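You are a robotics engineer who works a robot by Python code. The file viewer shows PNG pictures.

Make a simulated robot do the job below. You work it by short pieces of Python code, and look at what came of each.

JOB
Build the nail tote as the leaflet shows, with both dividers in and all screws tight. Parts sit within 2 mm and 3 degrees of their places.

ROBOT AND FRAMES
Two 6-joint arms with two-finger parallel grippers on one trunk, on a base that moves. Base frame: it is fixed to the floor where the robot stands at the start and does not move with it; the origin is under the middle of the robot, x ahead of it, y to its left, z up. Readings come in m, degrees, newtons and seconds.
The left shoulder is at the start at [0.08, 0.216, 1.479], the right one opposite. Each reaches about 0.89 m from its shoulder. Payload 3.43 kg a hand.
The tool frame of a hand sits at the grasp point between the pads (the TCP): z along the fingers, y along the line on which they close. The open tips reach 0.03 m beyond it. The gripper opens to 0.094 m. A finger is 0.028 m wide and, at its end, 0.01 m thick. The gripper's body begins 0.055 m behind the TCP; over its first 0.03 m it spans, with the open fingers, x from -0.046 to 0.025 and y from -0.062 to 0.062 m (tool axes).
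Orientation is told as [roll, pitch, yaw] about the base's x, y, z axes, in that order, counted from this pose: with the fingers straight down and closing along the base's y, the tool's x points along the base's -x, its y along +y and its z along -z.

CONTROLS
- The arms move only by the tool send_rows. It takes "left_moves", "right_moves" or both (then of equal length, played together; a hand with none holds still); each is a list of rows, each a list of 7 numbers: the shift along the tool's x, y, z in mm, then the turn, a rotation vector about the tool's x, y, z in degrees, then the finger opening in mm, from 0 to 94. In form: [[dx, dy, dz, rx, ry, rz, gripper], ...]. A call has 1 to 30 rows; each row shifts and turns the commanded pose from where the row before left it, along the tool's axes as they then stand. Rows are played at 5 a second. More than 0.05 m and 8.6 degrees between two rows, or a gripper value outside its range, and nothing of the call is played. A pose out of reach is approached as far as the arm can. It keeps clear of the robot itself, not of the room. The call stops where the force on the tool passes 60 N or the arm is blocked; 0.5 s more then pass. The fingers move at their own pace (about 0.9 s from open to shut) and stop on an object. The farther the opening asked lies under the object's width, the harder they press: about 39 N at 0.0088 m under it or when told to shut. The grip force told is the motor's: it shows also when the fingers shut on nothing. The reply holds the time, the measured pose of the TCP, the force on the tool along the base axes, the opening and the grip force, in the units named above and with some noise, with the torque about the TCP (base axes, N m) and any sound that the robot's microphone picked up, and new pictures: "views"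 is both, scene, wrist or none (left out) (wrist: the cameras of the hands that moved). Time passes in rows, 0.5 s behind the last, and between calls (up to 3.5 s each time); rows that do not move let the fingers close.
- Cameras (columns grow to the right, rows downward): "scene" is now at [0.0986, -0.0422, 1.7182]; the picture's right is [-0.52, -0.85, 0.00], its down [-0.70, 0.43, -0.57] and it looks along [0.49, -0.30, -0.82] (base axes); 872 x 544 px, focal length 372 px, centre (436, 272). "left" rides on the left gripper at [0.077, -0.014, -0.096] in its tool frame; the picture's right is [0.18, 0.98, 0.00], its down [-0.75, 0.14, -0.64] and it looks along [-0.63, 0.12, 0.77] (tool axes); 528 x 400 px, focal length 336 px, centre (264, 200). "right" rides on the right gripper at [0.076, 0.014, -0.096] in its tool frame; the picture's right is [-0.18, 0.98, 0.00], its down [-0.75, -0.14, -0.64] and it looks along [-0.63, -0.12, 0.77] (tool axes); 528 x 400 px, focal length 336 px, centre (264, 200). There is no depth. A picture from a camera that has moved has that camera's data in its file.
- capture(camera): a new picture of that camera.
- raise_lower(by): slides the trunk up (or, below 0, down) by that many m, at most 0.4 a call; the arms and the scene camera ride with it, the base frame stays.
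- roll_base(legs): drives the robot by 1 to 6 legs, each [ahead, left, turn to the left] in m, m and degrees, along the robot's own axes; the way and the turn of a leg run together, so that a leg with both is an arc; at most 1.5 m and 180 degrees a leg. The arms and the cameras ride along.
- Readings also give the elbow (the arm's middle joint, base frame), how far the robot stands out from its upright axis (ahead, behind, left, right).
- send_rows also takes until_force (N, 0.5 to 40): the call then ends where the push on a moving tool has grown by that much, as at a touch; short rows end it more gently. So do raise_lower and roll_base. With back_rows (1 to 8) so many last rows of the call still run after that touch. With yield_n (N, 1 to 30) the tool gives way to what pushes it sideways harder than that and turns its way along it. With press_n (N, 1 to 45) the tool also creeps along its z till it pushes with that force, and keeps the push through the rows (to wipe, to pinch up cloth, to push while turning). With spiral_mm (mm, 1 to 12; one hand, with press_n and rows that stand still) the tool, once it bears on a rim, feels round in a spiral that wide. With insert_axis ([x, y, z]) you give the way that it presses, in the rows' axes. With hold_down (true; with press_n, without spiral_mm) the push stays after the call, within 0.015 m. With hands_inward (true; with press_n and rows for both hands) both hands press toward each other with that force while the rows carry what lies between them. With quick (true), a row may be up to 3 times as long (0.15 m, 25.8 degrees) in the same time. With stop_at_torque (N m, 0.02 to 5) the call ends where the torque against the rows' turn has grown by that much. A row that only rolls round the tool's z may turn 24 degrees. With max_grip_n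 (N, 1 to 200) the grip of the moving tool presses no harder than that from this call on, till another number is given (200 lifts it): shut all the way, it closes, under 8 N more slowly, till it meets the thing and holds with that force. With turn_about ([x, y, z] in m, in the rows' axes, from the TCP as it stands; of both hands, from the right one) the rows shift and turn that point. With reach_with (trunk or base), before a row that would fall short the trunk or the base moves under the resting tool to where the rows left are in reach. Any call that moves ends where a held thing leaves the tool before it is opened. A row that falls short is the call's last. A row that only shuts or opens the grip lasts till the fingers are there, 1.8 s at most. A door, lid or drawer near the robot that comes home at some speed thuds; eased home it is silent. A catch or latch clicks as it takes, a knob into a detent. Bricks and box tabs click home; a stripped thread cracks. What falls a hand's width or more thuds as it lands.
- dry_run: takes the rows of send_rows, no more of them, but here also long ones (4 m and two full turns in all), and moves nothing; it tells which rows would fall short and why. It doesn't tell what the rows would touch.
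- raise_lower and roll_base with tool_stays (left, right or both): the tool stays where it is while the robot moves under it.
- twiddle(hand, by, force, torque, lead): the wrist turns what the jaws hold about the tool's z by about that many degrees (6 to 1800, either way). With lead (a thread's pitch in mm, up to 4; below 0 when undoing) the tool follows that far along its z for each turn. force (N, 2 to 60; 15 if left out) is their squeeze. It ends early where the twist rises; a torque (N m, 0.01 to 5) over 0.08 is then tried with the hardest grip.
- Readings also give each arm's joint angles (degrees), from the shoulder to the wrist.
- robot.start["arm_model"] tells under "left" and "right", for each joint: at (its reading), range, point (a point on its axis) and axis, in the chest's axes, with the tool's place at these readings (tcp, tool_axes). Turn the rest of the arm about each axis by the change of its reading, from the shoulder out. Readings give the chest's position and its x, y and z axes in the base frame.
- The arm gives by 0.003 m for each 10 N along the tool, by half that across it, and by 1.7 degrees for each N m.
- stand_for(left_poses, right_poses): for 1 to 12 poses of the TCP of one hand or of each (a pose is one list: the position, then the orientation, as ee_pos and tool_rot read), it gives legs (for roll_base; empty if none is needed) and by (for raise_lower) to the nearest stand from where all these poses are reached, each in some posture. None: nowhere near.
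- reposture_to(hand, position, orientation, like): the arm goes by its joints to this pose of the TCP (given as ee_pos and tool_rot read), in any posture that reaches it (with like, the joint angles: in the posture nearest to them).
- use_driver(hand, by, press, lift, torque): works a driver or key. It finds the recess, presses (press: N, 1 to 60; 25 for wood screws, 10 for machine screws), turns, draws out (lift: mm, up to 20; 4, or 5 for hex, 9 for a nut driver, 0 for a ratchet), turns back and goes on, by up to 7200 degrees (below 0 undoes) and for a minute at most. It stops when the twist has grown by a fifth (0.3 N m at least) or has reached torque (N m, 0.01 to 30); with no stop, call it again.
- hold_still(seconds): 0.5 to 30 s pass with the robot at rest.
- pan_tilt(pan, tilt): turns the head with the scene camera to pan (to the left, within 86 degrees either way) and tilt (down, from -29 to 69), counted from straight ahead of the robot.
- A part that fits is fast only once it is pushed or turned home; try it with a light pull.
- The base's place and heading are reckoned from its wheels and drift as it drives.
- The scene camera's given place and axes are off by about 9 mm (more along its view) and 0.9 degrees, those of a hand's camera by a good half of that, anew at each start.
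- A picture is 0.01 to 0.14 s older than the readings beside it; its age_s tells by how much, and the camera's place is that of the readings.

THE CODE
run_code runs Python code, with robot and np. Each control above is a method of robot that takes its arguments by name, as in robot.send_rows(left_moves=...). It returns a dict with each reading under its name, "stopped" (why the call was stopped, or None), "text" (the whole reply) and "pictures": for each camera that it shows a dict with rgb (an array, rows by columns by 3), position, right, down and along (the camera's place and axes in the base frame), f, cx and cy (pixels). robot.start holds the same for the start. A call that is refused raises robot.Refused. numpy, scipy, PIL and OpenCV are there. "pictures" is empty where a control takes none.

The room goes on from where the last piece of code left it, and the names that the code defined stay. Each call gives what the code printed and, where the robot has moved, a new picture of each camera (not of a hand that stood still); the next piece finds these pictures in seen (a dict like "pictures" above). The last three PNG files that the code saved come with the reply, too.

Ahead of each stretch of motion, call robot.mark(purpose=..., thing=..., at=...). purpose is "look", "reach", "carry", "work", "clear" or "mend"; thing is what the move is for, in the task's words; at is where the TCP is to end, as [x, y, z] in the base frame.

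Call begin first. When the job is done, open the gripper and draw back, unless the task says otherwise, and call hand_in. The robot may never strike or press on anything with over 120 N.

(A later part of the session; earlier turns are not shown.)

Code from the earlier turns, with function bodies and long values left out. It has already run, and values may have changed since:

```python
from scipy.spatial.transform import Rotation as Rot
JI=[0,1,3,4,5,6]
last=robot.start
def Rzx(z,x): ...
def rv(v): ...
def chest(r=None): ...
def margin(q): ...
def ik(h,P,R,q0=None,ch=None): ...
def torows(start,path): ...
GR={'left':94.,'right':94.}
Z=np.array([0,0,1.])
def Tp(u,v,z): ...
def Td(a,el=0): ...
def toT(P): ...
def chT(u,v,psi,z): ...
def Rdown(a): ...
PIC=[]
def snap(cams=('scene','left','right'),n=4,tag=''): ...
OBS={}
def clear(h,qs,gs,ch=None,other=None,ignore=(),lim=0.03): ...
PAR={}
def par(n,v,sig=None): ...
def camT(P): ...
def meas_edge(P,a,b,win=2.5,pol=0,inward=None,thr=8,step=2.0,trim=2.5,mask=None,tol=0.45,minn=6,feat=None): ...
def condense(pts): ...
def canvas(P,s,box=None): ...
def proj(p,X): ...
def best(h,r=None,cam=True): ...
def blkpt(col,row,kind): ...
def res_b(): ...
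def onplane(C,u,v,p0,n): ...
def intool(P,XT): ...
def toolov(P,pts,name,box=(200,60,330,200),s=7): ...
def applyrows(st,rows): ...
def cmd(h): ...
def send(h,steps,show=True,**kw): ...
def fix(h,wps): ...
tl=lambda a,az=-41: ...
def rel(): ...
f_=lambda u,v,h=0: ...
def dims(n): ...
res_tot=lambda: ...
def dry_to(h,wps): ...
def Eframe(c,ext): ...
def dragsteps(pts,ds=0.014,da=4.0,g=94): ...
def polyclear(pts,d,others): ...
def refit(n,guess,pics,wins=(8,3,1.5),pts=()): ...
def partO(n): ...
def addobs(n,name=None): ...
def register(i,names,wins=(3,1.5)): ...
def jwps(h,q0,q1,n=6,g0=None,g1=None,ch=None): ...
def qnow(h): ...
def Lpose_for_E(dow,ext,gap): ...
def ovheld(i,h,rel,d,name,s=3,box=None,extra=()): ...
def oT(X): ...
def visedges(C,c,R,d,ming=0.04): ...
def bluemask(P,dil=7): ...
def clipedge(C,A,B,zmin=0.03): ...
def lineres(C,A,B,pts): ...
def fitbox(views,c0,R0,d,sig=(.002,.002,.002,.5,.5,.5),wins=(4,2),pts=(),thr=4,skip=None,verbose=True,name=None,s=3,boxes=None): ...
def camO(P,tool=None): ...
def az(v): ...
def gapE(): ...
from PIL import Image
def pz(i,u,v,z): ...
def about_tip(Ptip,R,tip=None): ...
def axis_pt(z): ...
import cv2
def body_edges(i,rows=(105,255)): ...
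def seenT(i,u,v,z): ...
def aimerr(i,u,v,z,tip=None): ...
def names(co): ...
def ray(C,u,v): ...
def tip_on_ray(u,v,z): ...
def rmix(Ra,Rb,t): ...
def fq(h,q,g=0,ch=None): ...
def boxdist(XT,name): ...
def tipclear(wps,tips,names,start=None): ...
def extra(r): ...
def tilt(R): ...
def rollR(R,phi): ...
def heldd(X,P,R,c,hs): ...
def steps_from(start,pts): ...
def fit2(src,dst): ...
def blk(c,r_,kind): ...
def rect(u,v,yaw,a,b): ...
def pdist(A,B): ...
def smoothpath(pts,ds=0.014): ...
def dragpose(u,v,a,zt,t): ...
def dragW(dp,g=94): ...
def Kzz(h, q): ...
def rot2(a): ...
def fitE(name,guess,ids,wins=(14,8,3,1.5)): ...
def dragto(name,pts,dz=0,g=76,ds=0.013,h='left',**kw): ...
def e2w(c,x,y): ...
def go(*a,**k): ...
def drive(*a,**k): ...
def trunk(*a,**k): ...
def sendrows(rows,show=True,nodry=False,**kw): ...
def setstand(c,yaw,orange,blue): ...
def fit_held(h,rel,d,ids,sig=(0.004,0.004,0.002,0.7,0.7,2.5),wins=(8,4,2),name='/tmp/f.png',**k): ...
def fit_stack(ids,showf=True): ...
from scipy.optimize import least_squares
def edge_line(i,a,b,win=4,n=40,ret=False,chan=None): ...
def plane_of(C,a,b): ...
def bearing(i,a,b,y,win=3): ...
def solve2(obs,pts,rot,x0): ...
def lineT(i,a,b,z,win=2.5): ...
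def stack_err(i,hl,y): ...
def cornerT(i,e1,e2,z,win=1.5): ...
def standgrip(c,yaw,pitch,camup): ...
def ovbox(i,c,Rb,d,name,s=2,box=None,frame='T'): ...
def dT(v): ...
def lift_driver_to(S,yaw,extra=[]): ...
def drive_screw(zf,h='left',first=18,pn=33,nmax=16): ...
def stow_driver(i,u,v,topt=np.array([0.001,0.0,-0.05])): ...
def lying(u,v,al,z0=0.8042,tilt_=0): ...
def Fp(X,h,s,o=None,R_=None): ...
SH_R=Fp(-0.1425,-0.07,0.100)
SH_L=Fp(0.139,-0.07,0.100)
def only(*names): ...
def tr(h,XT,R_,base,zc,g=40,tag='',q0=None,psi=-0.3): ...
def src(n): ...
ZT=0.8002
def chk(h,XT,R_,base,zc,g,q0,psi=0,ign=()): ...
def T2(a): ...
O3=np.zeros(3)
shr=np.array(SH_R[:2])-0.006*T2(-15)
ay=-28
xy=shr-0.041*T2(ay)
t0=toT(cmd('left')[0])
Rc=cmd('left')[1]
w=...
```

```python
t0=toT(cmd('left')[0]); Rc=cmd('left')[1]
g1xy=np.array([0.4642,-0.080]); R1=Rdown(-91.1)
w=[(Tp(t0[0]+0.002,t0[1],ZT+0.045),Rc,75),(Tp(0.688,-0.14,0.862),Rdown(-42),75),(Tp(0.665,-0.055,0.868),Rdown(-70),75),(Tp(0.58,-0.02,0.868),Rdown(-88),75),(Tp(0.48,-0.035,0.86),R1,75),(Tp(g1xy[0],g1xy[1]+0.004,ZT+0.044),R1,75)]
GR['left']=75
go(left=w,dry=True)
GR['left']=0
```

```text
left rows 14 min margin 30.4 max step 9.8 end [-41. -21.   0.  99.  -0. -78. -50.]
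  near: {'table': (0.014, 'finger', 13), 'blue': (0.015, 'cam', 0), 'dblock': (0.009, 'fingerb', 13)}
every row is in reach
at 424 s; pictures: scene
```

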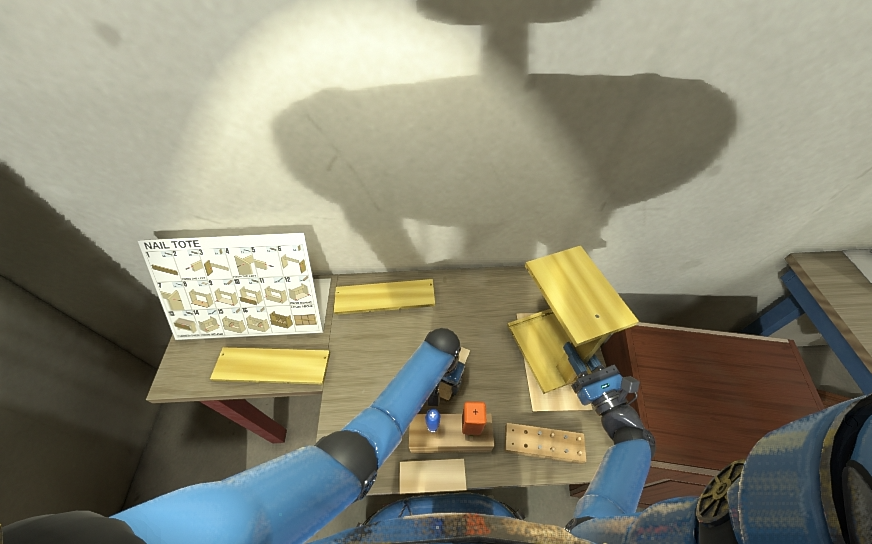

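```python
robot.mark(purpose='clear',thing='divider (as spacer under the frame)',at=list(map(float,w[0][0])))
r=send('left',[(O3,O3,75)],show=False)
robot.mark(purpose='reach',thing='second divider (as spacer under the frame)',at=list(map(float,Tp(*g1xy,ZT+0.0305))))
r=go(left=w)
S=snap(('left','scene'))
ovbox(S['left']['id'],[np.array([0.463,-0.148,ZT+0.002]),np.array([0.5435,-0.197,0.8346])],[rv([0,0,-91.1]),rv([0,0,-4.4])],[np.array([0.15,0.064,0.004]),np.array([0.07,0.188,0.069])],'/tmp/a.png',s=2)
print(fitE('Dtmp',[*shr,-28],[S['scene']['id']],wins=(3,1.5)))
```

```text
left rows 14 min margin 30.4 max step 9.8 end [-41. -21.   0.  99.  -0. -78. -50.]
  near: {'table': (0.014, 'finger', 13), 'blue': (0.015, 'cam', 0), 'dblock': (0.009, 'fingerb', 13)}
t 428.0 stopped: None
  left [0.4355, -0.178, 0.8432] [0.0, -0.3, -104.6] F [-0.1, 0.6, 0.3]  T [0.0, -0.02, -0.03] w 0.0751 gf 0.0
  right [0.5337, -0.6449, 0.9524] [-177.1, 88.9, 5.2] F [-1.5, -0.3, 1.4]  T [0.02, 0.01, 0.02] w 0.0219 gf 39.7
  > stops so far: 2, the hardest at 89 N
   left T [ 0.4663 -0.0747  0.8444] err mm [2.3 0.8 0.2] deg 0.35
pics {'left': 216, 'scene': 217}
rms 0.28
Dtmp [  0.7115  -0.2078 -28.1936] +- [0.0004 0.0004 0.4616]
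[  0.7115  -0.2078 -28.1936]
at 428 s; pictures: scene, left, a.png
```

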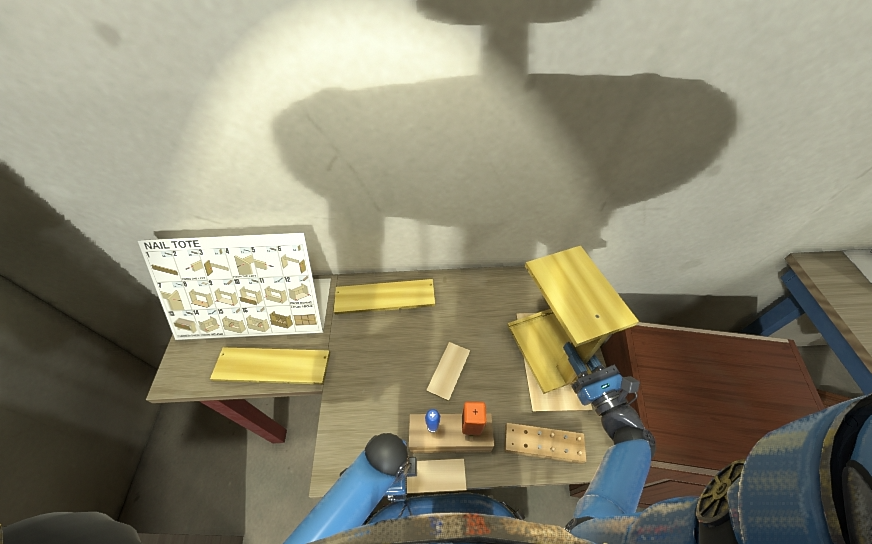

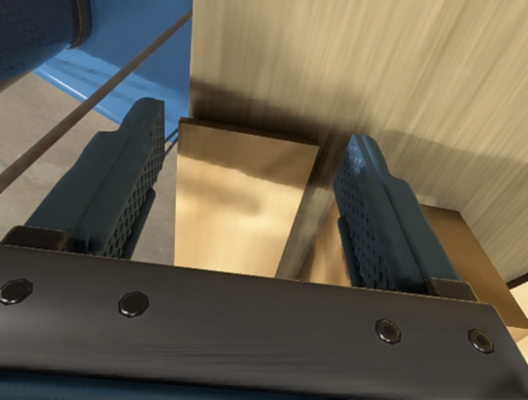

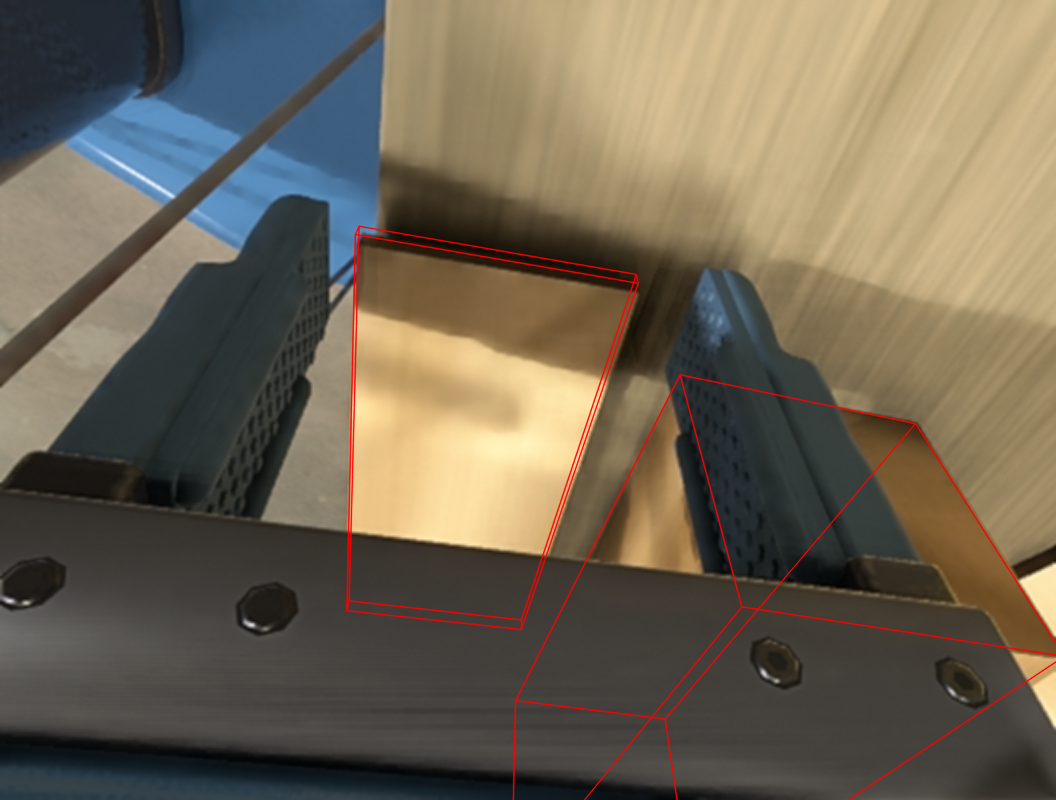

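```python
d=Tp(0.4644,-0.0815,0)-Tp(0.4663,-0.0747,0)
r=send('left',[(d*0.6-Z*0.005,O3,73),(d*0.4-Z*0.005,O3,73),(-Z*0.002,O3,73),(-Z*0.0015,O3,73),(-Z*0.001,O3,73),(-Z*0.001,O3,73),(-Z*0.001,O3,73)],until_force=2.5)
print(toT(best('left')[0]))
if r['stopped'] and toT(best('left')[0])[2]<ZT+0.032:
    r=send('left',[(O3,O3,0)],max_grip_n=16)
S=snap(('left',))
print(toT(best('left')[0]))
```

```text
t 429.9 stopped: stopped in row 7 (left hand): the force on the tool changed by as much as was asked; the commanded pose now lies on the row's line, as far along as the tool got
  left [0.4307, -0.1849, 0.8299] [0.1, -0.4, -104.9] F [-0.6, 0.7, 1.4]  T [0.0, -0.04, -0.02] w 0.0728 gf 0.1
  right [0.5337, -0.6448, 0.9524] [-177.4, 88.9, 5.0] F [0.3, 0.4, -0.2]  T [-0.03, 0.03, 0.03] w 0.0219 gf 38.9
  > stops so far: 2, the hardest at 89 N
  > stopped in row 7 (left hand): the force on the tool changed by as much as was asked; the commanded pose now lies on the row's line, as far along as the tool got
[ 0.4627 -0.0816  0.83  ]
t 431.2 stopped: None
  left [0.4308, -0.1853, 0.8299] [0.2, -0.3, -104.9] F [0.1, 1.1, 0.7] [-0.32, 0.17, 1.2] T [0.01, -0.02, 0.01] w 0.0633 gf 14.8
  right [0.5338, -0.6448, 0.9524] [-177.3, 88.9, 5.1] F [-0.1, 0.0, 0.9] [-0.27, 0.08, -0.25] T [0.01, 0.03, 0.02] w 0.0219 gf 38.6
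  > stops so far: 2, the hardest at 89 N
pics {'left': 218}
[ 0.4627 -0.0816  0.83  ]
at 431 s; pictures: scene, left
```

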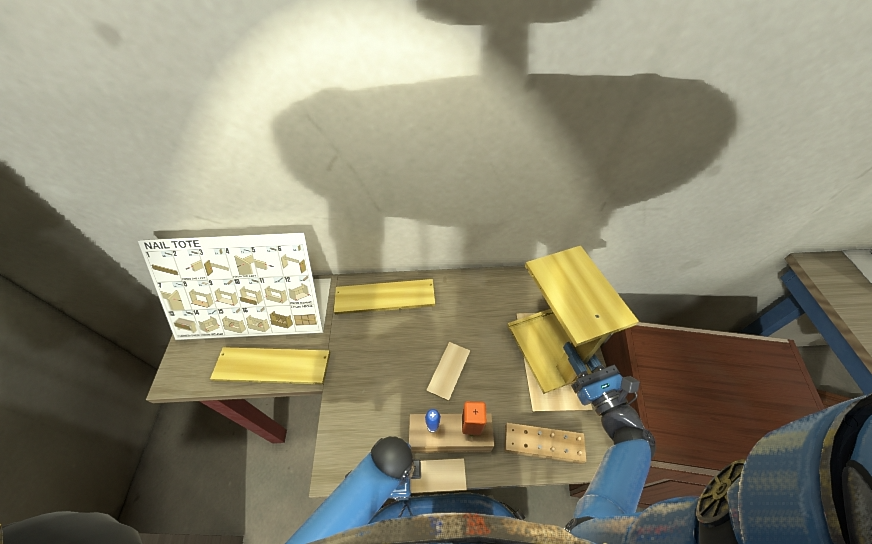

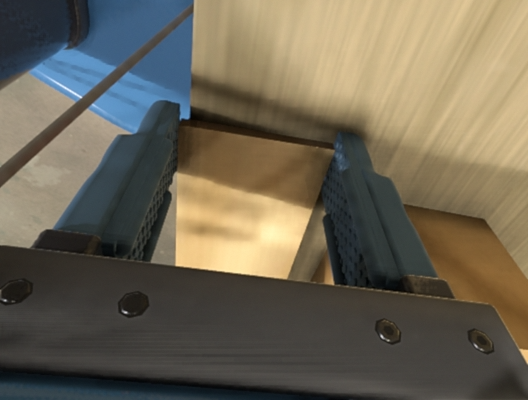

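```python
par('D2s',np.array([0.7115,-0.2078,-28.2]),[.01,.01,1])
OBS['S1']=([PAR['S1'][0],PAR['S1'][1],ZT+0.009],[0.15,0.045,0.009],PAR['S1'][2]); OBS['S2']=([PAR['S2'][0],PAR['S2'][1],ZT+0.0075],[0.15,0.045,0.0075],PAR['S2'][2])
shl=np.array(SH_L[:2])-0.003*T2(-15)-0.012*T2(75); xy=shl-0.068*T2(-15); print(shl,xy)
Rc=cmd('left')[1]
w=[(Tp(0.462,-0.066,ZT+0.038),Rc,0),(Tp(0.463,0.035,ZT+0.04),Rc,0),(Tp(0.51,0.078,ZT+0.04),Rdown(-82),0),(Tp(0.62,0.07,ZT+0.04),Rdown(-45),0),(Tp(xy[0]-0.012,xy[1]+0.002,ZT+0.037),Rdown(-17),0),(Tp(*xy,ZT+0.0306),Rdown(-15),0)]
P_=go(left=[(a,b,64) for a,b,c in w],dry=True)['left']
tips=[(x,y,0.028) for x in (-0.143,-0.11,-0.08,-0.05) for y in (-0.032,0.032)]
print(tipclear(P_,tips,['dblock']),tipclear(P_,tips,['S1']))
print(clear('left',[ik('left',w[-1][0],w[-1][1],np.array(last['left_joint angles']))],[70]))
```

```text
[0.782  0.0509] [0.7163 0.0685]
left rows 18 min margin 35.5 max step 13.4 end [  1.  12.   0.  62.   0. -74. -17.]
  near: {'table': (0.0, 'finger', 17), 'dblock': (0.015, 'body', 0), 'blue': (0.02, 'body', 0), 'ext': (0.013, 'finger', 16), 'S1': (0.011, 'fingerb', 17)}
every row is in reach
(np.float64(0.002475464980593353), 'dblock', array([ 0.511, -0.099,  0.813])) (np.float64(0.03290437113276956), 'S1', array([0.773, 0.087, 0.803]))
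{'table': (0.0, 'finger', 0), 'ext': (0.011, 'finger', 0), 'S1': (0.009, 'fingerb', 0)}
at 431 s; pictures: scene
```

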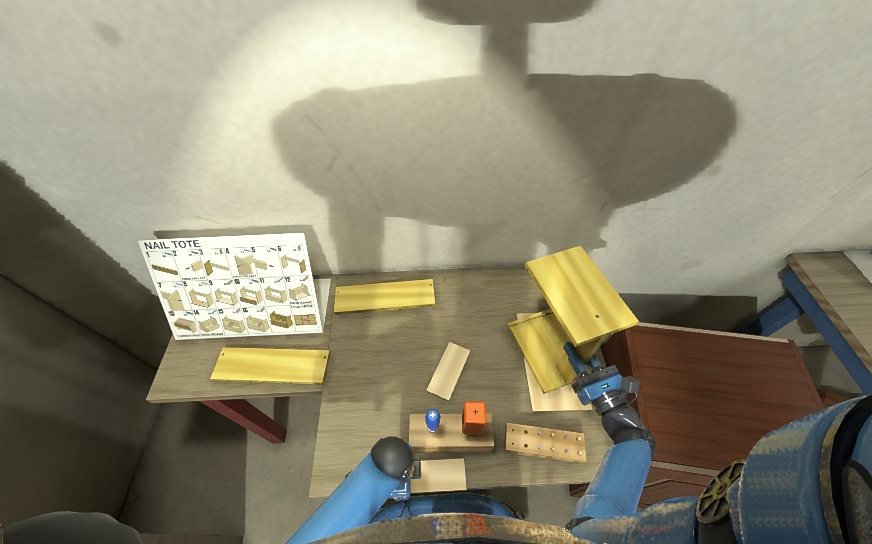

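```python
w=[(Tp(0.462,-0.066,ZT+0.038),Rc,0),(Tp(0.462,0.056,ZT+0.04),Rc,0),(Tp(0.505,0.088,ZT+0.04),Rdown(-84),0),(Tp(0.62,0.074,ZT+0.04),Rdown(-46),0),(Tp(xy[0]-0.012,xy[1]+0.002,ZT+0.037),Rdown(-17),0),(Tp(*xy,ZT+0.0306),Rdown(-15),0)]
P_=go(left=w,dry=True)['left']
tc=tipclear(P_,tips,['dblock']); print(tc)
assert tc[0]>0.009
robot.mark(purpose='carry',thing='second divider (as spacer under the frame)',at=list(map(float,w[-1][0])))
r=go(left=w,speed=0.8)
S=snap(('left','scene'))
```

```text
left rows 16 min margin 35.5 max step 13.8 end [  1.  12.   0.  62.   0. -74. -17.]
  near: {'table': (0.0, 'finger', 15), 'dblock': (0.02, 'body', 0)}
every row is in reach
(np.float64(0.012806022934936078), 'dblock', array([ 0.491, -0.225,  0.803]))
left rows 17 min margin 35.5 max step 13.1 end [  1.  12.   0.  62.   0. -74. -17.]
  near: {'table': (0.0, 'finger', 16), 'dblock': (0.02, 'body', 0)}
t 435.1 stopped: None
  left [0.7115, -0.0972, 0.8324] [-0.2, 0.2, -28.3] F [0.2, 0.8, -0.6]  T [0.02, 0.02, -0.02] w 0.0633 gf 14.7
  right [0.5339, -0.6448, 0.9524] [-177.5, 88.9, 4.9] F [0.5, -0.9, 0.3]  T [-0.02, -0.02, -0.04] w 0.0219 gf 39.1
  > stops so far: 2, the hardest at 89 N
   left T [0.7146 0.0694 0.8318] err mm [-1.5  1.3  1. ] deg 0.40
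pics {'left': 219, 'scene': 220}
at 435 s; pictures: scene, left
```

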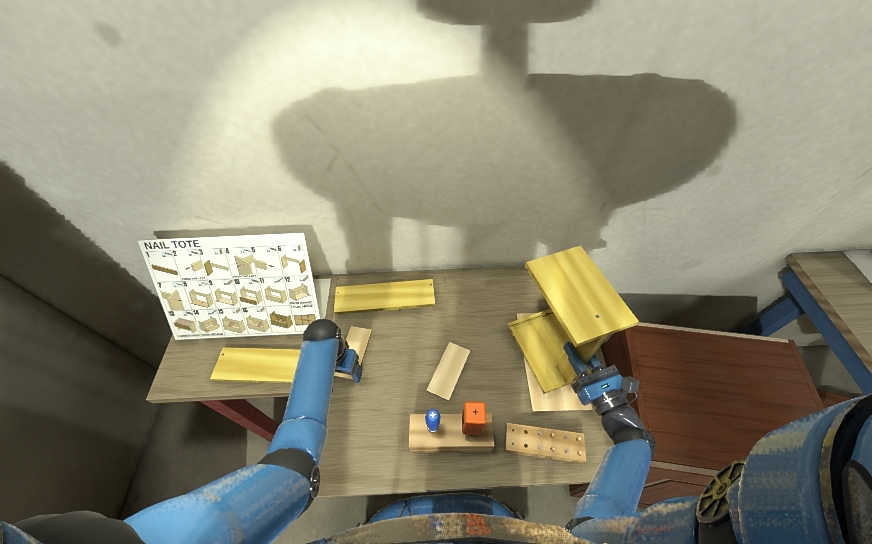

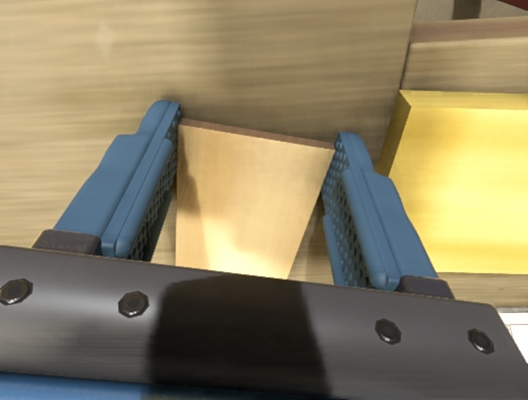

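```python
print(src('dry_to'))
RG1=Rzx(Td(-15),Td(75))
qR0=np.array(last['right_joint angles']); print(qR0)
def relpose(XT,R_,base,zc,psi=0):
    """pose that has the same place relative to the present chest as (XT,R_) has to the chest at that stand"""
    cp,cR=chT(base[0],base[1],psi,zc); c0,R0=chest()
    return c0+R0@cR.T@(Tp(*XT)-cp), R0@cR.T@R_
pR,RR0=best('right')
for base,zc in [((0.23,-0.156),1.40),((0.23,-0.156),1.35),((0.23,-0.156),1.30),((0.15,-0.156),1.35),((0.15,-0.156),1.30),((0.15,-0.08),1.38),((0.15,0.0),1.43)]:
    for z in (0.8742,1.0,1.11):
        ch=chT(base[0],base[1],0,zc); q=ik('right',Tp(0.668,-0.05,z),RG1,np.array([-50,10,0,70,-80,-70,30.]),ch)
        print(base,zc,z,None if q is None else (q.round(0)[JI],round(margin(q)),clear('right',[q],[22],ch,ignore=('handle','E1','E2'),lim=0.04)))
```

```text
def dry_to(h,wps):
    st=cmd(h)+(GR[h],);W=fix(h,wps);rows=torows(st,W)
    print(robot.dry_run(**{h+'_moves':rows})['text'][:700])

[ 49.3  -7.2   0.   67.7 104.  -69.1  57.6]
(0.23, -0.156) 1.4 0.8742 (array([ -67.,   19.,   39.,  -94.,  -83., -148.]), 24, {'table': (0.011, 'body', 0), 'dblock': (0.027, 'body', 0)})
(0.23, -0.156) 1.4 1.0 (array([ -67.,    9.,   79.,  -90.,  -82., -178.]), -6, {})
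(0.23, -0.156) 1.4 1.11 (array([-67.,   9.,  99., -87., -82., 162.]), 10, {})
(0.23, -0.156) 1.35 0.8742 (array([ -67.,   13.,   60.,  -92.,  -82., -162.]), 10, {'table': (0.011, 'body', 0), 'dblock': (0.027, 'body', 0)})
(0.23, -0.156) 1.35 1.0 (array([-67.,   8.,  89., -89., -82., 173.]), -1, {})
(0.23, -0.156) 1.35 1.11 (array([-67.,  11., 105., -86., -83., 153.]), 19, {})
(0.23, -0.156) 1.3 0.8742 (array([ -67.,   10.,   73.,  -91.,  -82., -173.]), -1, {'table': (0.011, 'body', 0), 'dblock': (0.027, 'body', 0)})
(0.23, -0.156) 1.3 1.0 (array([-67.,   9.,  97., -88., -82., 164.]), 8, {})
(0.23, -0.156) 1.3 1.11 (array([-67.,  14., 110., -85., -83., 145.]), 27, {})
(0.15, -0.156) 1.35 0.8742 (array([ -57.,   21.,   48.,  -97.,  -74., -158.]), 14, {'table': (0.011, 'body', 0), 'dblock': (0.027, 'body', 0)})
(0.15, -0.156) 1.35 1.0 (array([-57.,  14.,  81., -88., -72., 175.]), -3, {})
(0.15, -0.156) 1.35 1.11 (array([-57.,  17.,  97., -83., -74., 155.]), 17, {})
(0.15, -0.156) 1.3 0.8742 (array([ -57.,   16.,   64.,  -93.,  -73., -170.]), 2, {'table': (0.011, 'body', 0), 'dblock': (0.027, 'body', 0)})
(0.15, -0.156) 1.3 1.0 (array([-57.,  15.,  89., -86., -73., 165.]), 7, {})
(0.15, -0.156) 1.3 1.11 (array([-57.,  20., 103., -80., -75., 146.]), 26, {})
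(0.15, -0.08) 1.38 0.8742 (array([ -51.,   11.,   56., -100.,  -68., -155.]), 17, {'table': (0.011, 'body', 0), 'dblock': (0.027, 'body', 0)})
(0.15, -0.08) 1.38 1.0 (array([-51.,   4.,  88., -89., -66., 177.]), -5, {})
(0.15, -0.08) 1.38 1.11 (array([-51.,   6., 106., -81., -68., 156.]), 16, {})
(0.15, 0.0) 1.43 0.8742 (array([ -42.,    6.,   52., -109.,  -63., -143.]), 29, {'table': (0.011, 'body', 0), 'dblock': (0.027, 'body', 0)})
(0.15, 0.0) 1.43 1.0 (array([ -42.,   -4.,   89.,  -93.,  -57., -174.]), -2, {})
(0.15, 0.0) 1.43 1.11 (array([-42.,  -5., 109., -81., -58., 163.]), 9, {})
at 435 s; pictures: none, as the robot has not moved
```

```python
print([j['range'] for j in robot.start['arm_model']['right']['joints']] if 'joints' in robot.start['arm_model']['right'] else robot.start['arm_model']['right'].keys())
def qB(base,zc,z,xy=(0.668,-0.05),R_=None):
    ch=chT(base[0],base[1],0,zc); return ik('right',Tp(*xy,z),RG1 if R_ is None else R_,np.array([-50,10,0,70,90,70,10.]),ch)
def dryq(h,qs,ns,g=0):
    q0=np.array(last[h+'_joint angles']); W=[]
    for q,n in zip(qs,ns): W+=jwps(h,q0,q,n,g,g); q0=q
    rows=torows(cmd(h)+(GR[h],),W); print(len(rows),robot.dry_run(**{h+'_moves':rows})['text'][:600])
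for base,zc in [((0.23,-0.156),1.40),((0.19,-0.156),1.38),((0.15,-0.156),1.36),((0.15,0.0),1.43)]:
    q1=qB(base,1.503,1.12); q2=qB(base,zc,1.12-(1.503-zc)); q3=qB(base,zc,0.8742)
    print(base,q1.round(0),q3.round(0))
    dryq('right',[np.array([40,5,0,85,92,-55,-10.]),q1,q3],[4,16,5])
```

```text
dict_keys(['at', 'range', 'point', 'axis', 'slides', 'tcp', 'tool_axes'])
(0.23, -0.156) [-67.   8.   0.  83.  90.  82.  -1.] [-67.  19.   0.  39.  86.  83.  32.]
25 right hand would fall short: row 11, 19, 20, 21, 22, 23, 24, 25 (row 11: the arm can't take that pose from this posture; short by 0.025 m and 1.0 degrees; no clear posture reaches the last pose from here; it does with the base 0.0 m ahead and 0.1 to the left; it does with the tool turned by [0.0, 0.0, 30.0] degrees about the base axes; with reach_with the robot looks for a place from which the rows are in reach)
(0.19, -0.156) [-62.  11.   0.  79.  90.  77.  -0.] [-62.  20.   0.  42.  84.  78.  28.]
25 right hand would fall short: row 11, 20, 21, 22, 23, 24, 25 (row 11: the arm can't take that pose from this posture; short by 0.016 m and 1.0 degrees; no clear posture reaches the last pose from here; it does with the base 0.0 m ahead and 0.1 to the left; it does with the tool turned by [0.0, 0.0, 30.0] degrees about the base axes; with reach_with the robot looks for a place from which the rows are in reach)
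(0.15, -0.156) [-57.  15.   0.  74.  90.  72.   1.] [-57.  22.   0.  43.  83.  74.  25.]
25 right hand would fall short: row 20, 21, 22, 23, 24, 25 (row 20: the arm would meet the robot's body; short by 0.01 m and 0.0 degrees; no clear posture reaches the last pose from here; it does with the base 0.0 m ahead and 0.1 to the left; it does with the tool turned by [0.0, 0.0, 30.0] degrees about the base axes; with reach_with the robot looks for a place from which the rows are in reach)
(0.15, 0.0) [-42.  -5.   0.  98.  92.  57.  -4.] [-42.   6.   0.  52.  71.  63.  37.]
25 every row is in reach
at 435 s; pictures: scene
```

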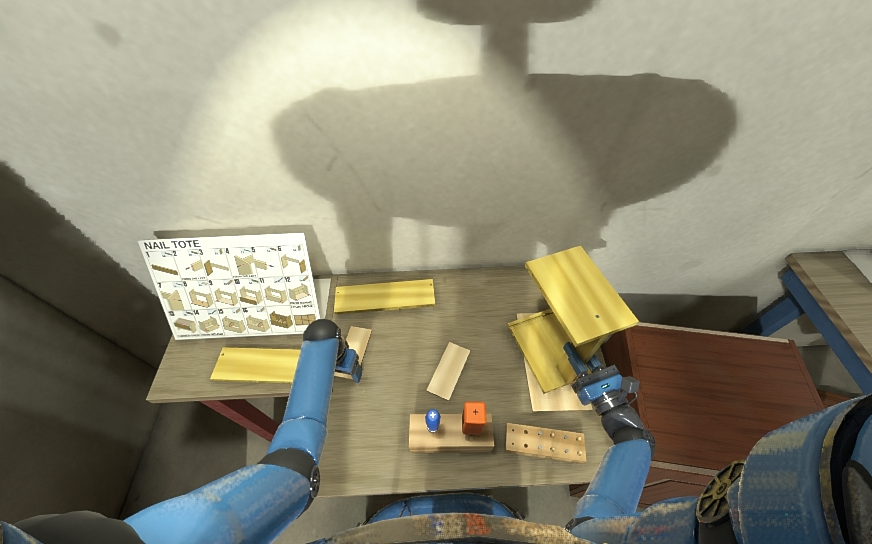

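```python
print(robot.start['arm_model']['right']['range'])
def Q6(*a): return np.array([a[0],a[1],0,a[2],a[3],a[4],a[5]],float)
pc,Rc=cmd('right'); t0=toT(pc); print(t0,az(dT(Rc[:,2])) if False else '', Rc.round(3))
# frame corner points in the right tool frame (x along handle, y across, z toward bottom edge)
FR_pts=[(x,y,z) for x in (-0.15,-0.075,0,0.075,0.15) for y in ((-0.07,0.07) if abs(x)>0.14 else (-0.009,0.009)) for z in ((-0.023,0.08,0.187) if abs(x)>0.14 else (-0.023,0.027))]
roll=lambda R_,a:R_@rv([0,0,a])
w=[(pc+Z*0.012,Rc,0),(pc+Z*0.04,roll(Rc,-10),0),(pc+Z*0.085+Td(20)*0.01,roll(Rc,-38),0)]
qa=ik('right',w[-1][0],w[-1][1],qR0); print(qa.round(0))
qb=Q6(33,-8,93,94,-46,-4); qc=Q6(2,-9,99,90,0,0); qd=qB((0.15,0.0),1.503,1.125); print(qd.round(0))
w+=jwps('right',qa,qb,3,0,0)+jwps('right',qb,qc,4,0,0)+jwps('right',qc,qd,5,0,0)
for P_,R_,_ in w: print(toT(P_).round(3), 'az %.0f el %.0f'%(np.degrees(np.arctan2(*dT(R_[:,2])[[1,0]])),np.degrees(np.arcsin(R_[2,2]))),'x el %.0f'%np.degrees(np.arcsin(R_[2,0])))
for n in ('wall','orange','blue','table'): print(tipclear(w,FR_pts,[n],start=(pc,Rc)))
pl,Rl=cmd('left'); qL0=np.array(last['left_joint angles'])
qLp=Q6(48,0,120,0,-85,-10)
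wl=[(pl+Z*0.025,Rl,70),(Tp(0.70,0.085,0.90),Rl,70)]
qq=ik('left',wl[-1][0],wl[-1][1],qL0); wl+=jwps('left',qq,qLp,4,70,50)
for P_,R_,_ in wl: print('L',toT(P_).round(3))
GR['left']=70
P_=go(left=wl,right=w,dry=True,ignore=('handle','E1','E2'),speed=0.8,early={'left':8})
GR['left']=0
```

```text
[[-107.0, 107.0], [-66.0, 124.0], [0.0, 0.0], [2.0, 147.0], [-164.0, 164.0], [-115.0, 115.0], [-172.0, 172.0]]
[ 0.6708 -0.5051  0.9538]  [[-0.021  0.041  0.999]
 [-0.    -0.999  0.041]
 [ 1.     0.     0.021]]
[ 47. -13.   0.  90.  98. -64.  37.]
[-42.  -5.   0.  99.  93.  57.  -5.]
[ 0.671 -0.505  0.966] az -11 el 1 x el 89
[ 0.671 -0.505  0.994] az -11 el 1 x el 80
[ 0.68  -0.502  1.039] az -11 el 1 x el 52
[ 0.707 -0.5    1.047] az -12 el 0 x el 35
[ 0.734 -0.497  1.059] az -13 el -1 x el 19
[ 0.761 -0.49   1.073] az -14 el -1 x el 2
[ 0.783 -0.467  1.077] az -18 el -1 x el 2
[ 0.799 -0.442  1.083] az -21 el -2 x el 1
[ 0.808 -0.416  1.092] az -25 el -1 x el 0
[ 0.812 -0.39   1.103] az -29 el -0 x el -0
[ 0.815 -0.353  1.109] az -32 el 1 x el -0
[ 0.81  -0.314  1.115] az -34 el 1 x el -0
[ 0.797 -0.277  1.12 ] az -37 el 1 x el -0
[ 0.776 -0.24   1.123] az -39 el 1 x el -0
[ 0.747 -0.207  1.125] az -42 el -0 x el -0
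(np.float64(0.027801783633302407), 'wall', array([ 1.015, -0.189,  1.048]))
(np.float64(0.1254924676016736), 'orange', array([ 0.648, -0.347,  1.071]))
(np.float64(0.20507985254143254), 'blue', array([ 0.725, -0.201,  1.116]))
(np.float64(0.0030782336119627544), 'table', array([ 0.632, -0.443,  0.803]))
L [0.716 0.069 0.856]
L [0.7   0.085 0.9  ]
L [0.711 0.166 0.943]
L [0.699 0.249 0.992]
L [0.664 0.326 1.044]
L [0.608 0.392 1.1  ]
left rows 23 min margin 26.3 max step 9.3 end [ 48.   0.   0. 120.   0. -85. -10.]
right rows 23 min margin 47.0 max step 14.7 end [-42.  -5.   0.  99.  93.  57.  -5.]
  near: {'table': (0.018, 'finger', 0), 'ext': (0.02, 'finger', 0), 'S1': (0.01, 'finger', 0)}
every row is in reach
at 435 s; pictures: scene
```

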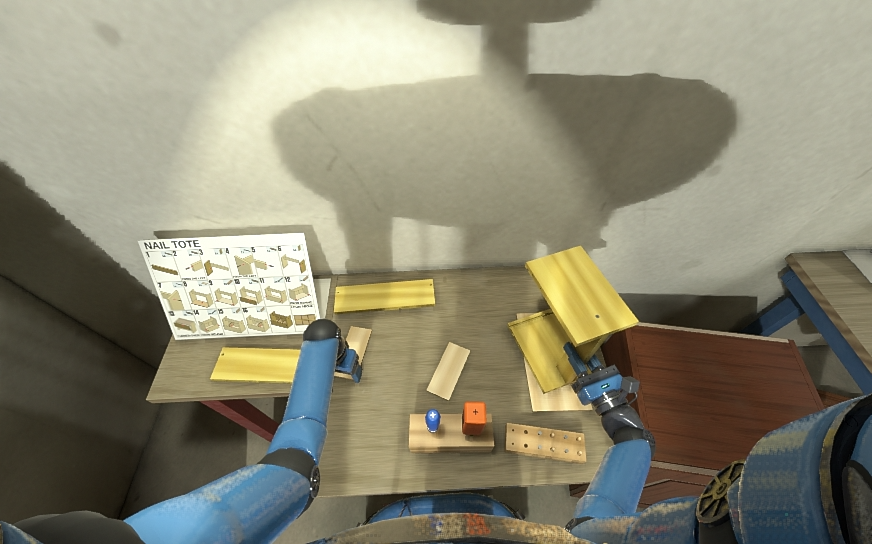

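```python
w=[(pc+Z*0.012,Rc,0),(pc+Z*0.04+Td(20)*0.005,roll(Rc,-12),0),(pc+Z*0.08+Td(20)*0.022,roll(Rc,-42),0)]
qa=ik('right',w[-1][0],w[-1][1],qR0); print(qa.round(0))
qb=Q6(31,-11,96,94,-43,-4); qc=Q6(2,-13,103,90,0,0); qe=Q6(-22,-11,103,92,31,-3)
w+=jwps('right',qa,qb,3,0,0)+jwps('right',qb,qc,4,0,0)+jwps('right',qc,qe,3,0,0)+jwps('right',qe,qd,3,0,0)
for n in ('wall','orange','blue'): print(tipclear(w,FR_pts,[n],start=(pc,Rc)))
GR['left']=70
P_=go(left=wl,right=w,dry=True,ignore=('handle','E1','E2'),speed=0.8,early={'left':8})
GR['left']=0
q=qR0
for p_ in P_['right']:
    q=ik('right',p_[0],p_[1],q); print(q.round(0)[JI],toT(p_[0]).round(3))
```

```text
[ 44. -12.   0.  88.  99. -61.  31.]
(np.float64(0.0531398308880314), 'wall', array([ 0.99 , -0.201,  1.046]))
(np.float64(0.11869383882237593), 'orange', array([ 0.652, -0.336,  1.061]))
(np.float64(0.19592373419278172), 'blue', array([ 0.665, -0.331,  1.044]))
left rows 22 min margin 26.2 max step 9.9 end [ 48.   0.   0. 120.   0. -85. -10.]
right rows 22 min margin 43.8 max step 16.5 end [-42.  -5.   0.  99.  93.  57.  -5.]
  near: {'table': (0.02, 'finger', 0), 'ext': (0.021, 'finger', 0), 'S1': (0.011, 'finger', 0)}
every row is in reach
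[ 49.  -9.  73. 103. -68.  58.] [ 0.672 -0.505  0.971]
[ 48. -10.  77. 102. -67.  55.] [ 0.675 -0.504  0.988]
[ 47. -11.  80. 101. -65.  51.] [ 0.678 -0.503  0.999]
[ 47. -11.  83. 101. -64.  46.] [ 0.681 -0.501  1.008]
[ 46. -12.  85. 100. -63.  41.] [ 0.685 -0.5    1.016]
[ 45. -12.  87. 100. -62.  36.] [ 0.688 -0.499  1.025]
[ 44. -12.  88.  99. -61.  31.] [ 0.692 -0.497  1.033]
[ 42. -12.  90.  98. -59.  26.] [ 0.7   -0.495  1.038]
[ 41. -12.  91.  98. -56.  21.] [ 0.709 -0.492  1.042]
[ 39. -12.  92.  97. -54.  16.] [ 0.718 -0.489  1.047]
[ 37. -12.  93.  96. -51.  11.] [ 0.726 -0.486  1.053]
[ 35. -11.  94.  96. -48.   6.] [ 0.734 -0.483  1.059]
[ 33. -11.  95.  95. -46.   1.] [ 0.742 -0.479  1.066]
[ 29. -11.  97.  94. -40.  -3.] [ 0.755 -0.469  1.073]
[ 18. -12.  99.  93. -24.  -3.] [ 0.775 -0.438  1.083]
[  7. -13. 102.  92.  -8.  -2.] [ 0.785 -0.405  1.097]
[ -3. -13. 103.  91.   7.  -1.] [ 0.788 -0.369  1.108]
[-13. -12. 103.  91.  20.  -2.] [ 0.785 -0.331  1.114]
[-23. -11. 103.  92.  32.  -3.] [ 0.777 -0.294  1.117]
[-31.  -8. 101.  92.  43.  -4.] [ 0.769 -0.257  1.121]
[-39.  -6. 100.  93.  53.  -5.] [ 0.755 -0.222  1.124]
[-42.  -5.  99.  93.  57.  -5.] [ 0.747 -0.207  1.125]
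at 435 s; pictures: scene
```

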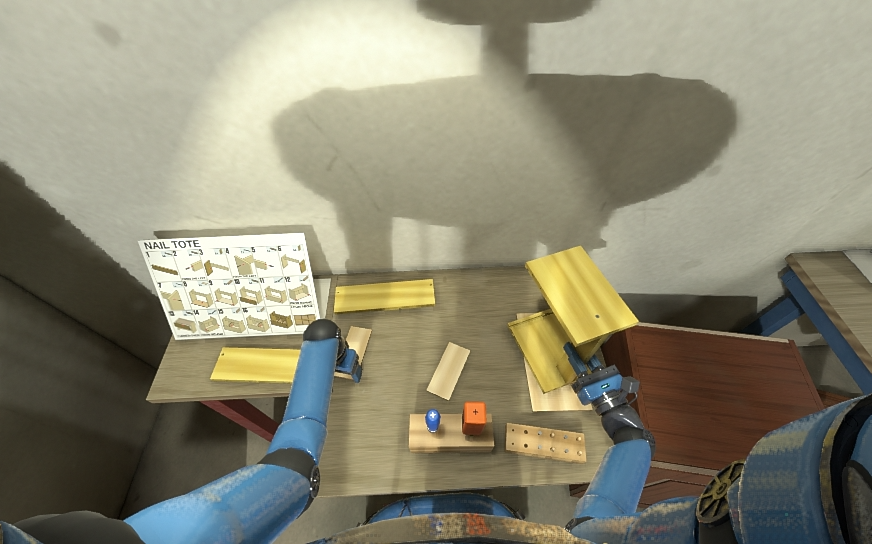

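```python
robot.mark(purpose='clear',thing='second divider (as spacer under the frame)',at=list(map(float,wl[-1][0])))
r=send('left',[(-Z*0.0008,O3,71)]+[(O3,O3,71)],show=False,max_grip_n=200)
print(r['left_grip_width'])
pl,Rl=cmd('left'); wl[0]=(pl+Z*0.025,Rl,71)
robot.mark(purpose='carry',thing='frame (handle with both ends)',at=list(map(float,w[5][0])))
r=go(left=wl,right=w[:6],ignore=('handle','E1','E2'),speed=0.8)
S=snap()
```

```text
0.0712
left rows 15 min margin 26.3 max step 9.4 end [ 48.   0.   0. 120.   0. -85. -10.]
right rows 15 min margin 47.2 max step 5.0 end [ 31. -11.   0.  96.  94. -43.  -4.]
  near: {'table': (0.018, 'finger', 0), 'ext': (0.019, 'finger', 0), 'S1': (0.01, 'finger', 0)}
t 440.8 stopped: None
  left [0.6834, 0.2405, 1.1007] [7.3, -34.2, 22.4] F [1.0, 0.1, 0.5]  T [0.0, 0.0, -0.02] w 0.0498 gf 0.0
  right [0.6195, -0.6347, 1.0725] [88.9, 2.5, -91.5] F [0.3, -0.2, -6.0]  T [0.0, 0.33, 0.03] w 0.0222 gf 39.0
  > stops so far: 2, the hardest at 89 N
   left T [0.6084 0.3922 1.1011] err mm [0.7 0.4 1.3] deg 0.37
   right T [ 0.7508 -0.4748  1.0726] err mm [-0.1 -0.3 -0.1] deg 0.23
pics {'scene': 221, 'left': 222, 'right': 223}
at 441 s; pictures: scene, right, left
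```

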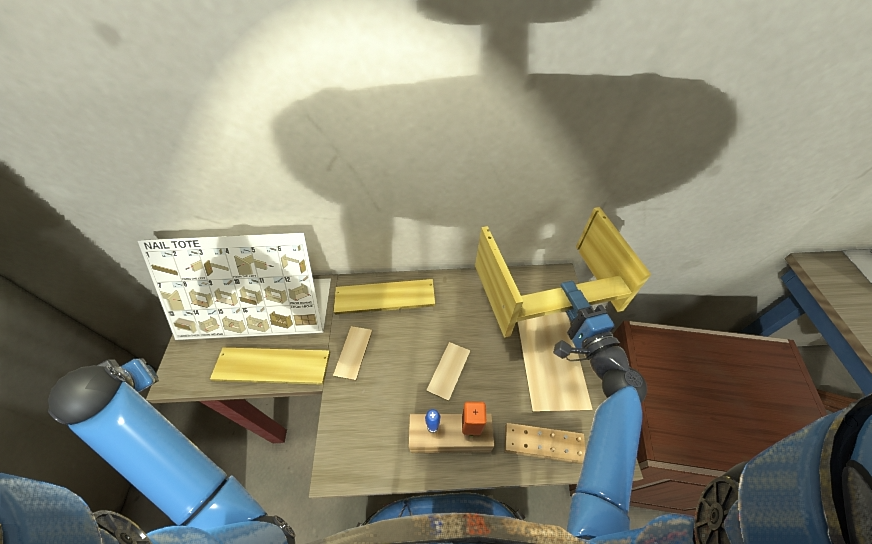

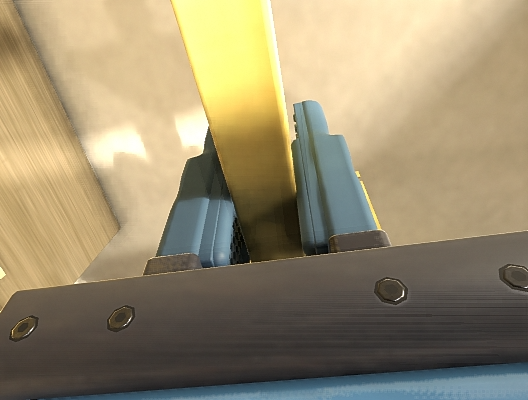

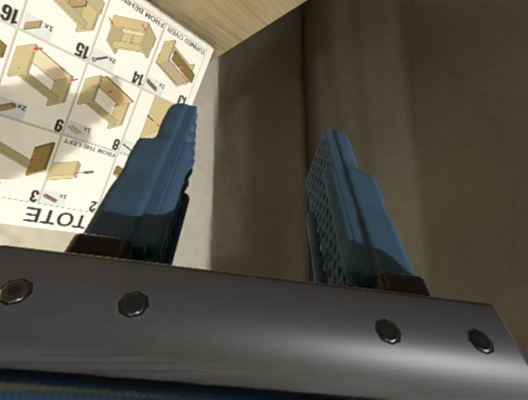

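```python
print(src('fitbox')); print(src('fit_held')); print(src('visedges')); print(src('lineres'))
print(fitE('Dtmp',[0.7115,-0.2078,-28],[221],wins=(3,1.5))); par('DsR',PAR['Dtmp'].copy(),[.01,.01,1])
print(fitE('Dtmp',[0.781,0.052,-15],[221],wins=(3,1.5))); par('DsL',PAR['Dtmp'].copy(),[.01,.01,1])
```

```text
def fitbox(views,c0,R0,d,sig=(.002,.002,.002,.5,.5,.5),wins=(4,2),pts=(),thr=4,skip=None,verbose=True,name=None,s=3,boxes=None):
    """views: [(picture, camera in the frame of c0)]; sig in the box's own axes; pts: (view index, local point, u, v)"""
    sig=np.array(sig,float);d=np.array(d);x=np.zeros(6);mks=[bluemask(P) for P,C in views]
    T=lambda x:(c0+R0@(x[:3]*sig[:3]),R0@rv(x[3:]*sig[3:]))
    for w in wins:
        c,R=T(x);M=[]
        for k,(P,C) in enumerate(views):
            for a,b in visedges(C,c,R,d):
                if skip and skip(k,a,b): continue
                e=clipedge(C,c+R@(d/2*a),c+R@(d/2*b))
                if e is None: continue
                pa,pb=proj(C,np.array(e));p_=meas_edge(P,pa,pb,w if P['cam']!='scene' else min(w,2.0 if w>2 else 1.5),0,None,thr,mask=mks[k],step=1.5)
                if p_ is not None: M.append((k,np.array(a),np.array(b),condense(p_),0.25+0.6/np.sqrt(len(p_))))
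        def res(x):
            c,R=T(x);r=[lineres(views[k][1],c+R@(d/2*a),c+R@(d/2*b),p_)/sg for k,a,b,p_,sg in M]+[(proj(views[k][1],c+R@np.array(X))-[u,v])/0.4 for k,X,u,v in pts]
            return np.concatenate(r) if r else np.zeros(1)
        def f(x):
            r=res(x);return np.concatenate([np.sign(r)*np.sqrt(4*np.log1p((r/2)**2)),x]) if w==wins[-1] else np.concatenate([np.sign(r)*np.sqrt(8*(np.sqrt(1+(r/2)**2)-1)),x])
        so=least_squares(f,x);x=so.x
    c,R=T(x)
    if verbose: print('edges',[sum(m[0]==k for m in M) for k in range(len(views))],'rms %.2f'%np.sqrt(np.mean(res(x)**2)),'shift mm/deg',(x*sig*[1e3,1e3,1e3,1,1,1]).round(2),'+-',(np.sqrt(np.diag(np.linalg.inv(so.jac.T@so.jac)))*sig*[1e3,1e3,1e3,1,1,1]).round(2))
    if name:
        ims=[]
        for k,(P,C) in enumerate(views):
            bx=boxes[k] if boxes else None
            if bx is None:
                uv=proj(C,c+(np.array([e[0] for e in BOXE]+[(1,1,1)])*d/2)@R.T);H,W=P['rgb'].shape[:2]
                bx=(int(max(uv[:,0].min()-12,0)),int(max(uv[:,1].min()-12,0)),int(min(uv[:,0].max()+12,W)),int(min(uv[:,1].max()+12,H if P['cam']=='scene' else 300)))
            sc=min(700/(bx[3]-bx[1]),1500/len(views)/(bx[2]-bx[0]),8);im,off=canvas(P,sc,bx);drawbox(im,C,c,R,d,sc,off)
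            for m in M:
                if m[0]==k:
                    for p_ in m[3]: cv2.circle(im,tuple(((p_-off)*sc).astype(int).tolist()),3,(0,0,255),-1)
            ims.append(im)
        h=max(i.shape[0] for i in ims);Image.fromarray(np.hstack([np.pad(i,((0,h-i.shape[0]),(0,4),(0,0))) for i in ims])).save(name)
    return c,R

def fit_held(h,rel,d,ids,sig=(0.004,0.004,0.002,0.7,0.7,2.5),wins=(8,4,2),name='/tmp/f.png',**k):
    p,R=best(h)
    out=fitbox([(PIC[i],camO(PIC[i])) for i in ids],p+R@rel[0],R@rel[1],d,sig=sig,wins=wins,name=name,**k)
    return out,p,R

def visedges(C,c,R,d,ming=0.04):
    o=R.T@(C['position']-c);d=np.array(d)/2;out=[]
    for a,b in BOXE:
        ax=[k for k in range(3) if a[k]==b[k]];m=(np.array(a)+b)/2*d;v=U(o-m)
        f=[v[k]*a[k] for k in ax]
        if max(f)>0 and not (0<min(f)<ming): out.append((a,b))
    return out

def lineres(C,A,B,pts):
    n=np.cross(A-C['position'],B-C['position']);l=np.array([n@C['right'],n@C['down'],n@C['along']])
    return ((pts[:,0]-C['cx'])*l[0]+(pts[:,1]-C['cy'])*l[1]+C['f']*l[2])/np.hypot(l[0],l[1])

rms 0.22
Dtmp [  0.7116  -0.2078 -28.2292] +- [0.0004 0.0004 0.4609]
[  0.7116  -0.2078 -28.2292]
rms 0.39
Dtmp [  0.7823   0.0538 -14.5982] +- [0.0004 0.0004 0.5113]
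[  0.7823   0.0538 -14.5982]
at 441 s; pictures: none, as the robot has not moved
```

```python
TOTE={'EL':(np.array([0.1425,0,0.105]),np.array([0.015,0.14,0.21])),'ER':(np.array([-0.1425,0,0.105]),np.array([0.015,0.14,0.21])),'H':(np.array([0,0,0.185]),np.array([0.27,0.0175,0.05])),
      'B':(np.array([0,0,0.0145]),np.array([0.28,0.15,0.004])),'SA':(np.array([0,-0.0775,0.045]),np.array([0.3,0.015,0.09])),'SB':(np.array([0,0.0775,0.045]),np.array([0.3,0.015,0.09]))}
def hidden(o,X,boxes,eps=0.0006):
    """o camera, X points (n,3), all in the frame's own axes"""
    D=X-o; out=np.zeros(len(X),bool)
    for c,d in boxes:
        lo=(c-d/2+eps-o)/np.where(np.abs(D)<1e-9,1e-9,D); hi=(c+d/2-eps-o)/np.where(np.abs(D)<1e-9,1e-9,D)
        t0=np.minimum(lo,hi).max(1); t1=np.maximum(lo,hi).min(1); out|=(t0<t1)&(t0<0.997)&(t1>0)
    return out
def rigedges(C,o,R,names,occ=()):
    oc=R.T@(C['position']-o); bx=[TOTE[n] for n in list(names)+list(occ)]; E=[]
    for n in names:
        c,d=TOTE[n]
        for a,b in visedges(C,o+R@c,R,d):
            A=c+d/2*np.array(a); B_=c+d/2*np.array(b); t=np.linspace(0,1,41); X=A+np.outer(t,B_-A); v=~hidden(oc,X,bx)
            k=0
            while k<41:
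                if v[k]:
                    j=k
                    while j<40 and v[j+1]: j+=1
                    if j>k+1: E.append((n,X[k],X[j]))
                    k=j+1
                else: k+=1
    return E
def drawrig(views,o,R,names,name,boxes=None,M=(),occ=(),marks=()):
    ims=[]
    for k,(P,C) in enumerate(views):
        E=rigedges(C,o,R,names,occ); bx=boxes[k] if boxes else None; H,W=P['rgb'].shape[:2]
        if bx is None:
            X=np.array([o+R@e[j] for e in E for j in (1,2)]); X=X[(X-C['position'])@C['along']>0.02]; uv=proj(C,X)
            bx=(int(max(uv[:,0].min()-15,0)),int(max(uv[:,1].min()-15,0)),int(min(uv[:,0].max()+15,W)),int(min(uv[:,1].max()+15,H))) if P['cam']=='scene' else (0,0,W,310)
        sc=min(800/(bx[3]-bx[1]),1500/len(views)/(bx[2]-bx[0]),8); im,off=canvas(P,sc,bx)
        for n,A,B_ in E:
            X=o+(A+np.outer(np.linspace(0,1,12),B_-A))@R.T; X=X[(X-C['position'])@C['along']>0.02]
            if len(X)>1: cv2.polylines(im,[np.round((proj(C,X)-off)*sc*16).astype(np.int32)],False,(255,0,0),1,cv2.LINE_AA,4)
        for m in M:
            if m[0]==k:
                for p_ in m[3]: cv2.circle(im,tuple(((p_-off)*sc).astype(int).tolist()),2,(0,0,255),-1)
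        for X in marks:
            Xw=o+R@np.array(X)
            if (Xw-C['position'])@C['along']>0.02: cv2.drawMarker(im,tuple(np.round((proj(C,Xw)-off)*sc).astype(int).tolist()),(0,255,0),cv2.MARKER_CROSS,9,1)
        ims.append(im)
    h=max(i.shape[0] for i in ims); Image.fromarray(np.hstack([np.pad(i,((0,h-i.shape[0]),(0,4),(0,0))) for i in ims])).save(name)
def fitrig(views,o0,R0,names,sig=(.003,.003,.003,1,1,2),wins=(4,2.5,1.5),thr=4,name='/tmp/f.png',boxes=None,piv=(0,0,0.1),occ=(),pts=(),marks=()):
    sig=np.array(sig,float); x=np.zeros(6); mks=[bluemask(P) for P,C in views]; piv=np.array(piv,float)
    def T(x):
        R=R0@rv(x[3:]*sig[3:]); return o0+R0@(piv+x[:3]*sig[:3])-R@piv,R
    for w in wins:
        o,R=T(x); M=[]
        for k,(P,C) in enumerate(views):
            for n,A,B_ in rigedges(C,o,R,names,occ):
                e=clipedge(C,o+R@A,o+R@B_)
                if e is None: continue
                pa,pb=proj(C,np.array(e)); p_=meas_edge(P,pa,pb,w*(1.6 if P['cam']!='scene' else 0.8),0,None,thr,mask=mks[k],step=1.5)
                if p_ is not None: M.append((k,A,B_,condense(p_),0.25+0.6/np.sqrt(len(p_))))
        def res(x):
            o,R=T(x); r=[lineres(views[k][1],o+R@A,o+R@B_,p_)/sg for k,A,B_,p_,sg in M]+[(proj(views[k][1],o+R@np.array(X))-[u,v])/0.4 for k,X,u,v in pts]
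            return np.concatenate(r) if r else np.zeros(1)
        def f(x):
            r=res(x); return np.concatenate([np.sign(r)*np.sqrt(4*np.log1p((r/2)**2)),x]) if w==wins[-1] else np.concatenate([np.sign(r)*np.sqrt(8*(np.sqrt(1+(r/2)**2)-1)),x])
        so=least_squares(f,x); x=so.x
    o,R=T(x); u_=[1e3,1e3,1e3,1,1,1]
    print('edges',[sum(m[0]==k for m in M) for k in range(len(views))],'rms %.2f'%np.sqrt(np.mean(res(x)**2)),'shift mm/deg',(x*sig*u_).round(2),'+-',(np.sqrt(np.diag(np.linalg.inv(so.jac.T@so.jac)))*sig*u_).round(2))
    if name: drawrig(views,o,R,names,name,boxes,M,occ,marks)
    return o,R
VO=lambda *ids:[(PIC[i],camO(PIC[i])) for i in ids]
VT_=lambda *ids:[(PIC[i],camT(PIC[i])) for i in ids]
p,R=best('right'); Rft=np.diag([1.,-1,-1])
o,RFo=fitrig(VO(221,223),p+R@[0,0,0.187],R@Rft,['EL','ER','H'],piv=(0,0,0.187),sig=(.003,.002,.003,1.5,2.5,1))
relF=(R.T@(o-p),R.T@RFo); print(relF[0], Rot.from_matrix(relF[1]@Rft).as_rotvec(degrees=True))
```

```text
edges [17, 3] rms 0.59 shift mm/deg [ 2.18 -0.35  0.49  0.44  1.45 -0.37] +- [0.23 0.09 0.27 0.12 0.09 0.08]
[-0.0026 -0.0011  0.1864] [ 0.4371 -1.4506  0.3735]
at 441 s; pictures: f.png
```

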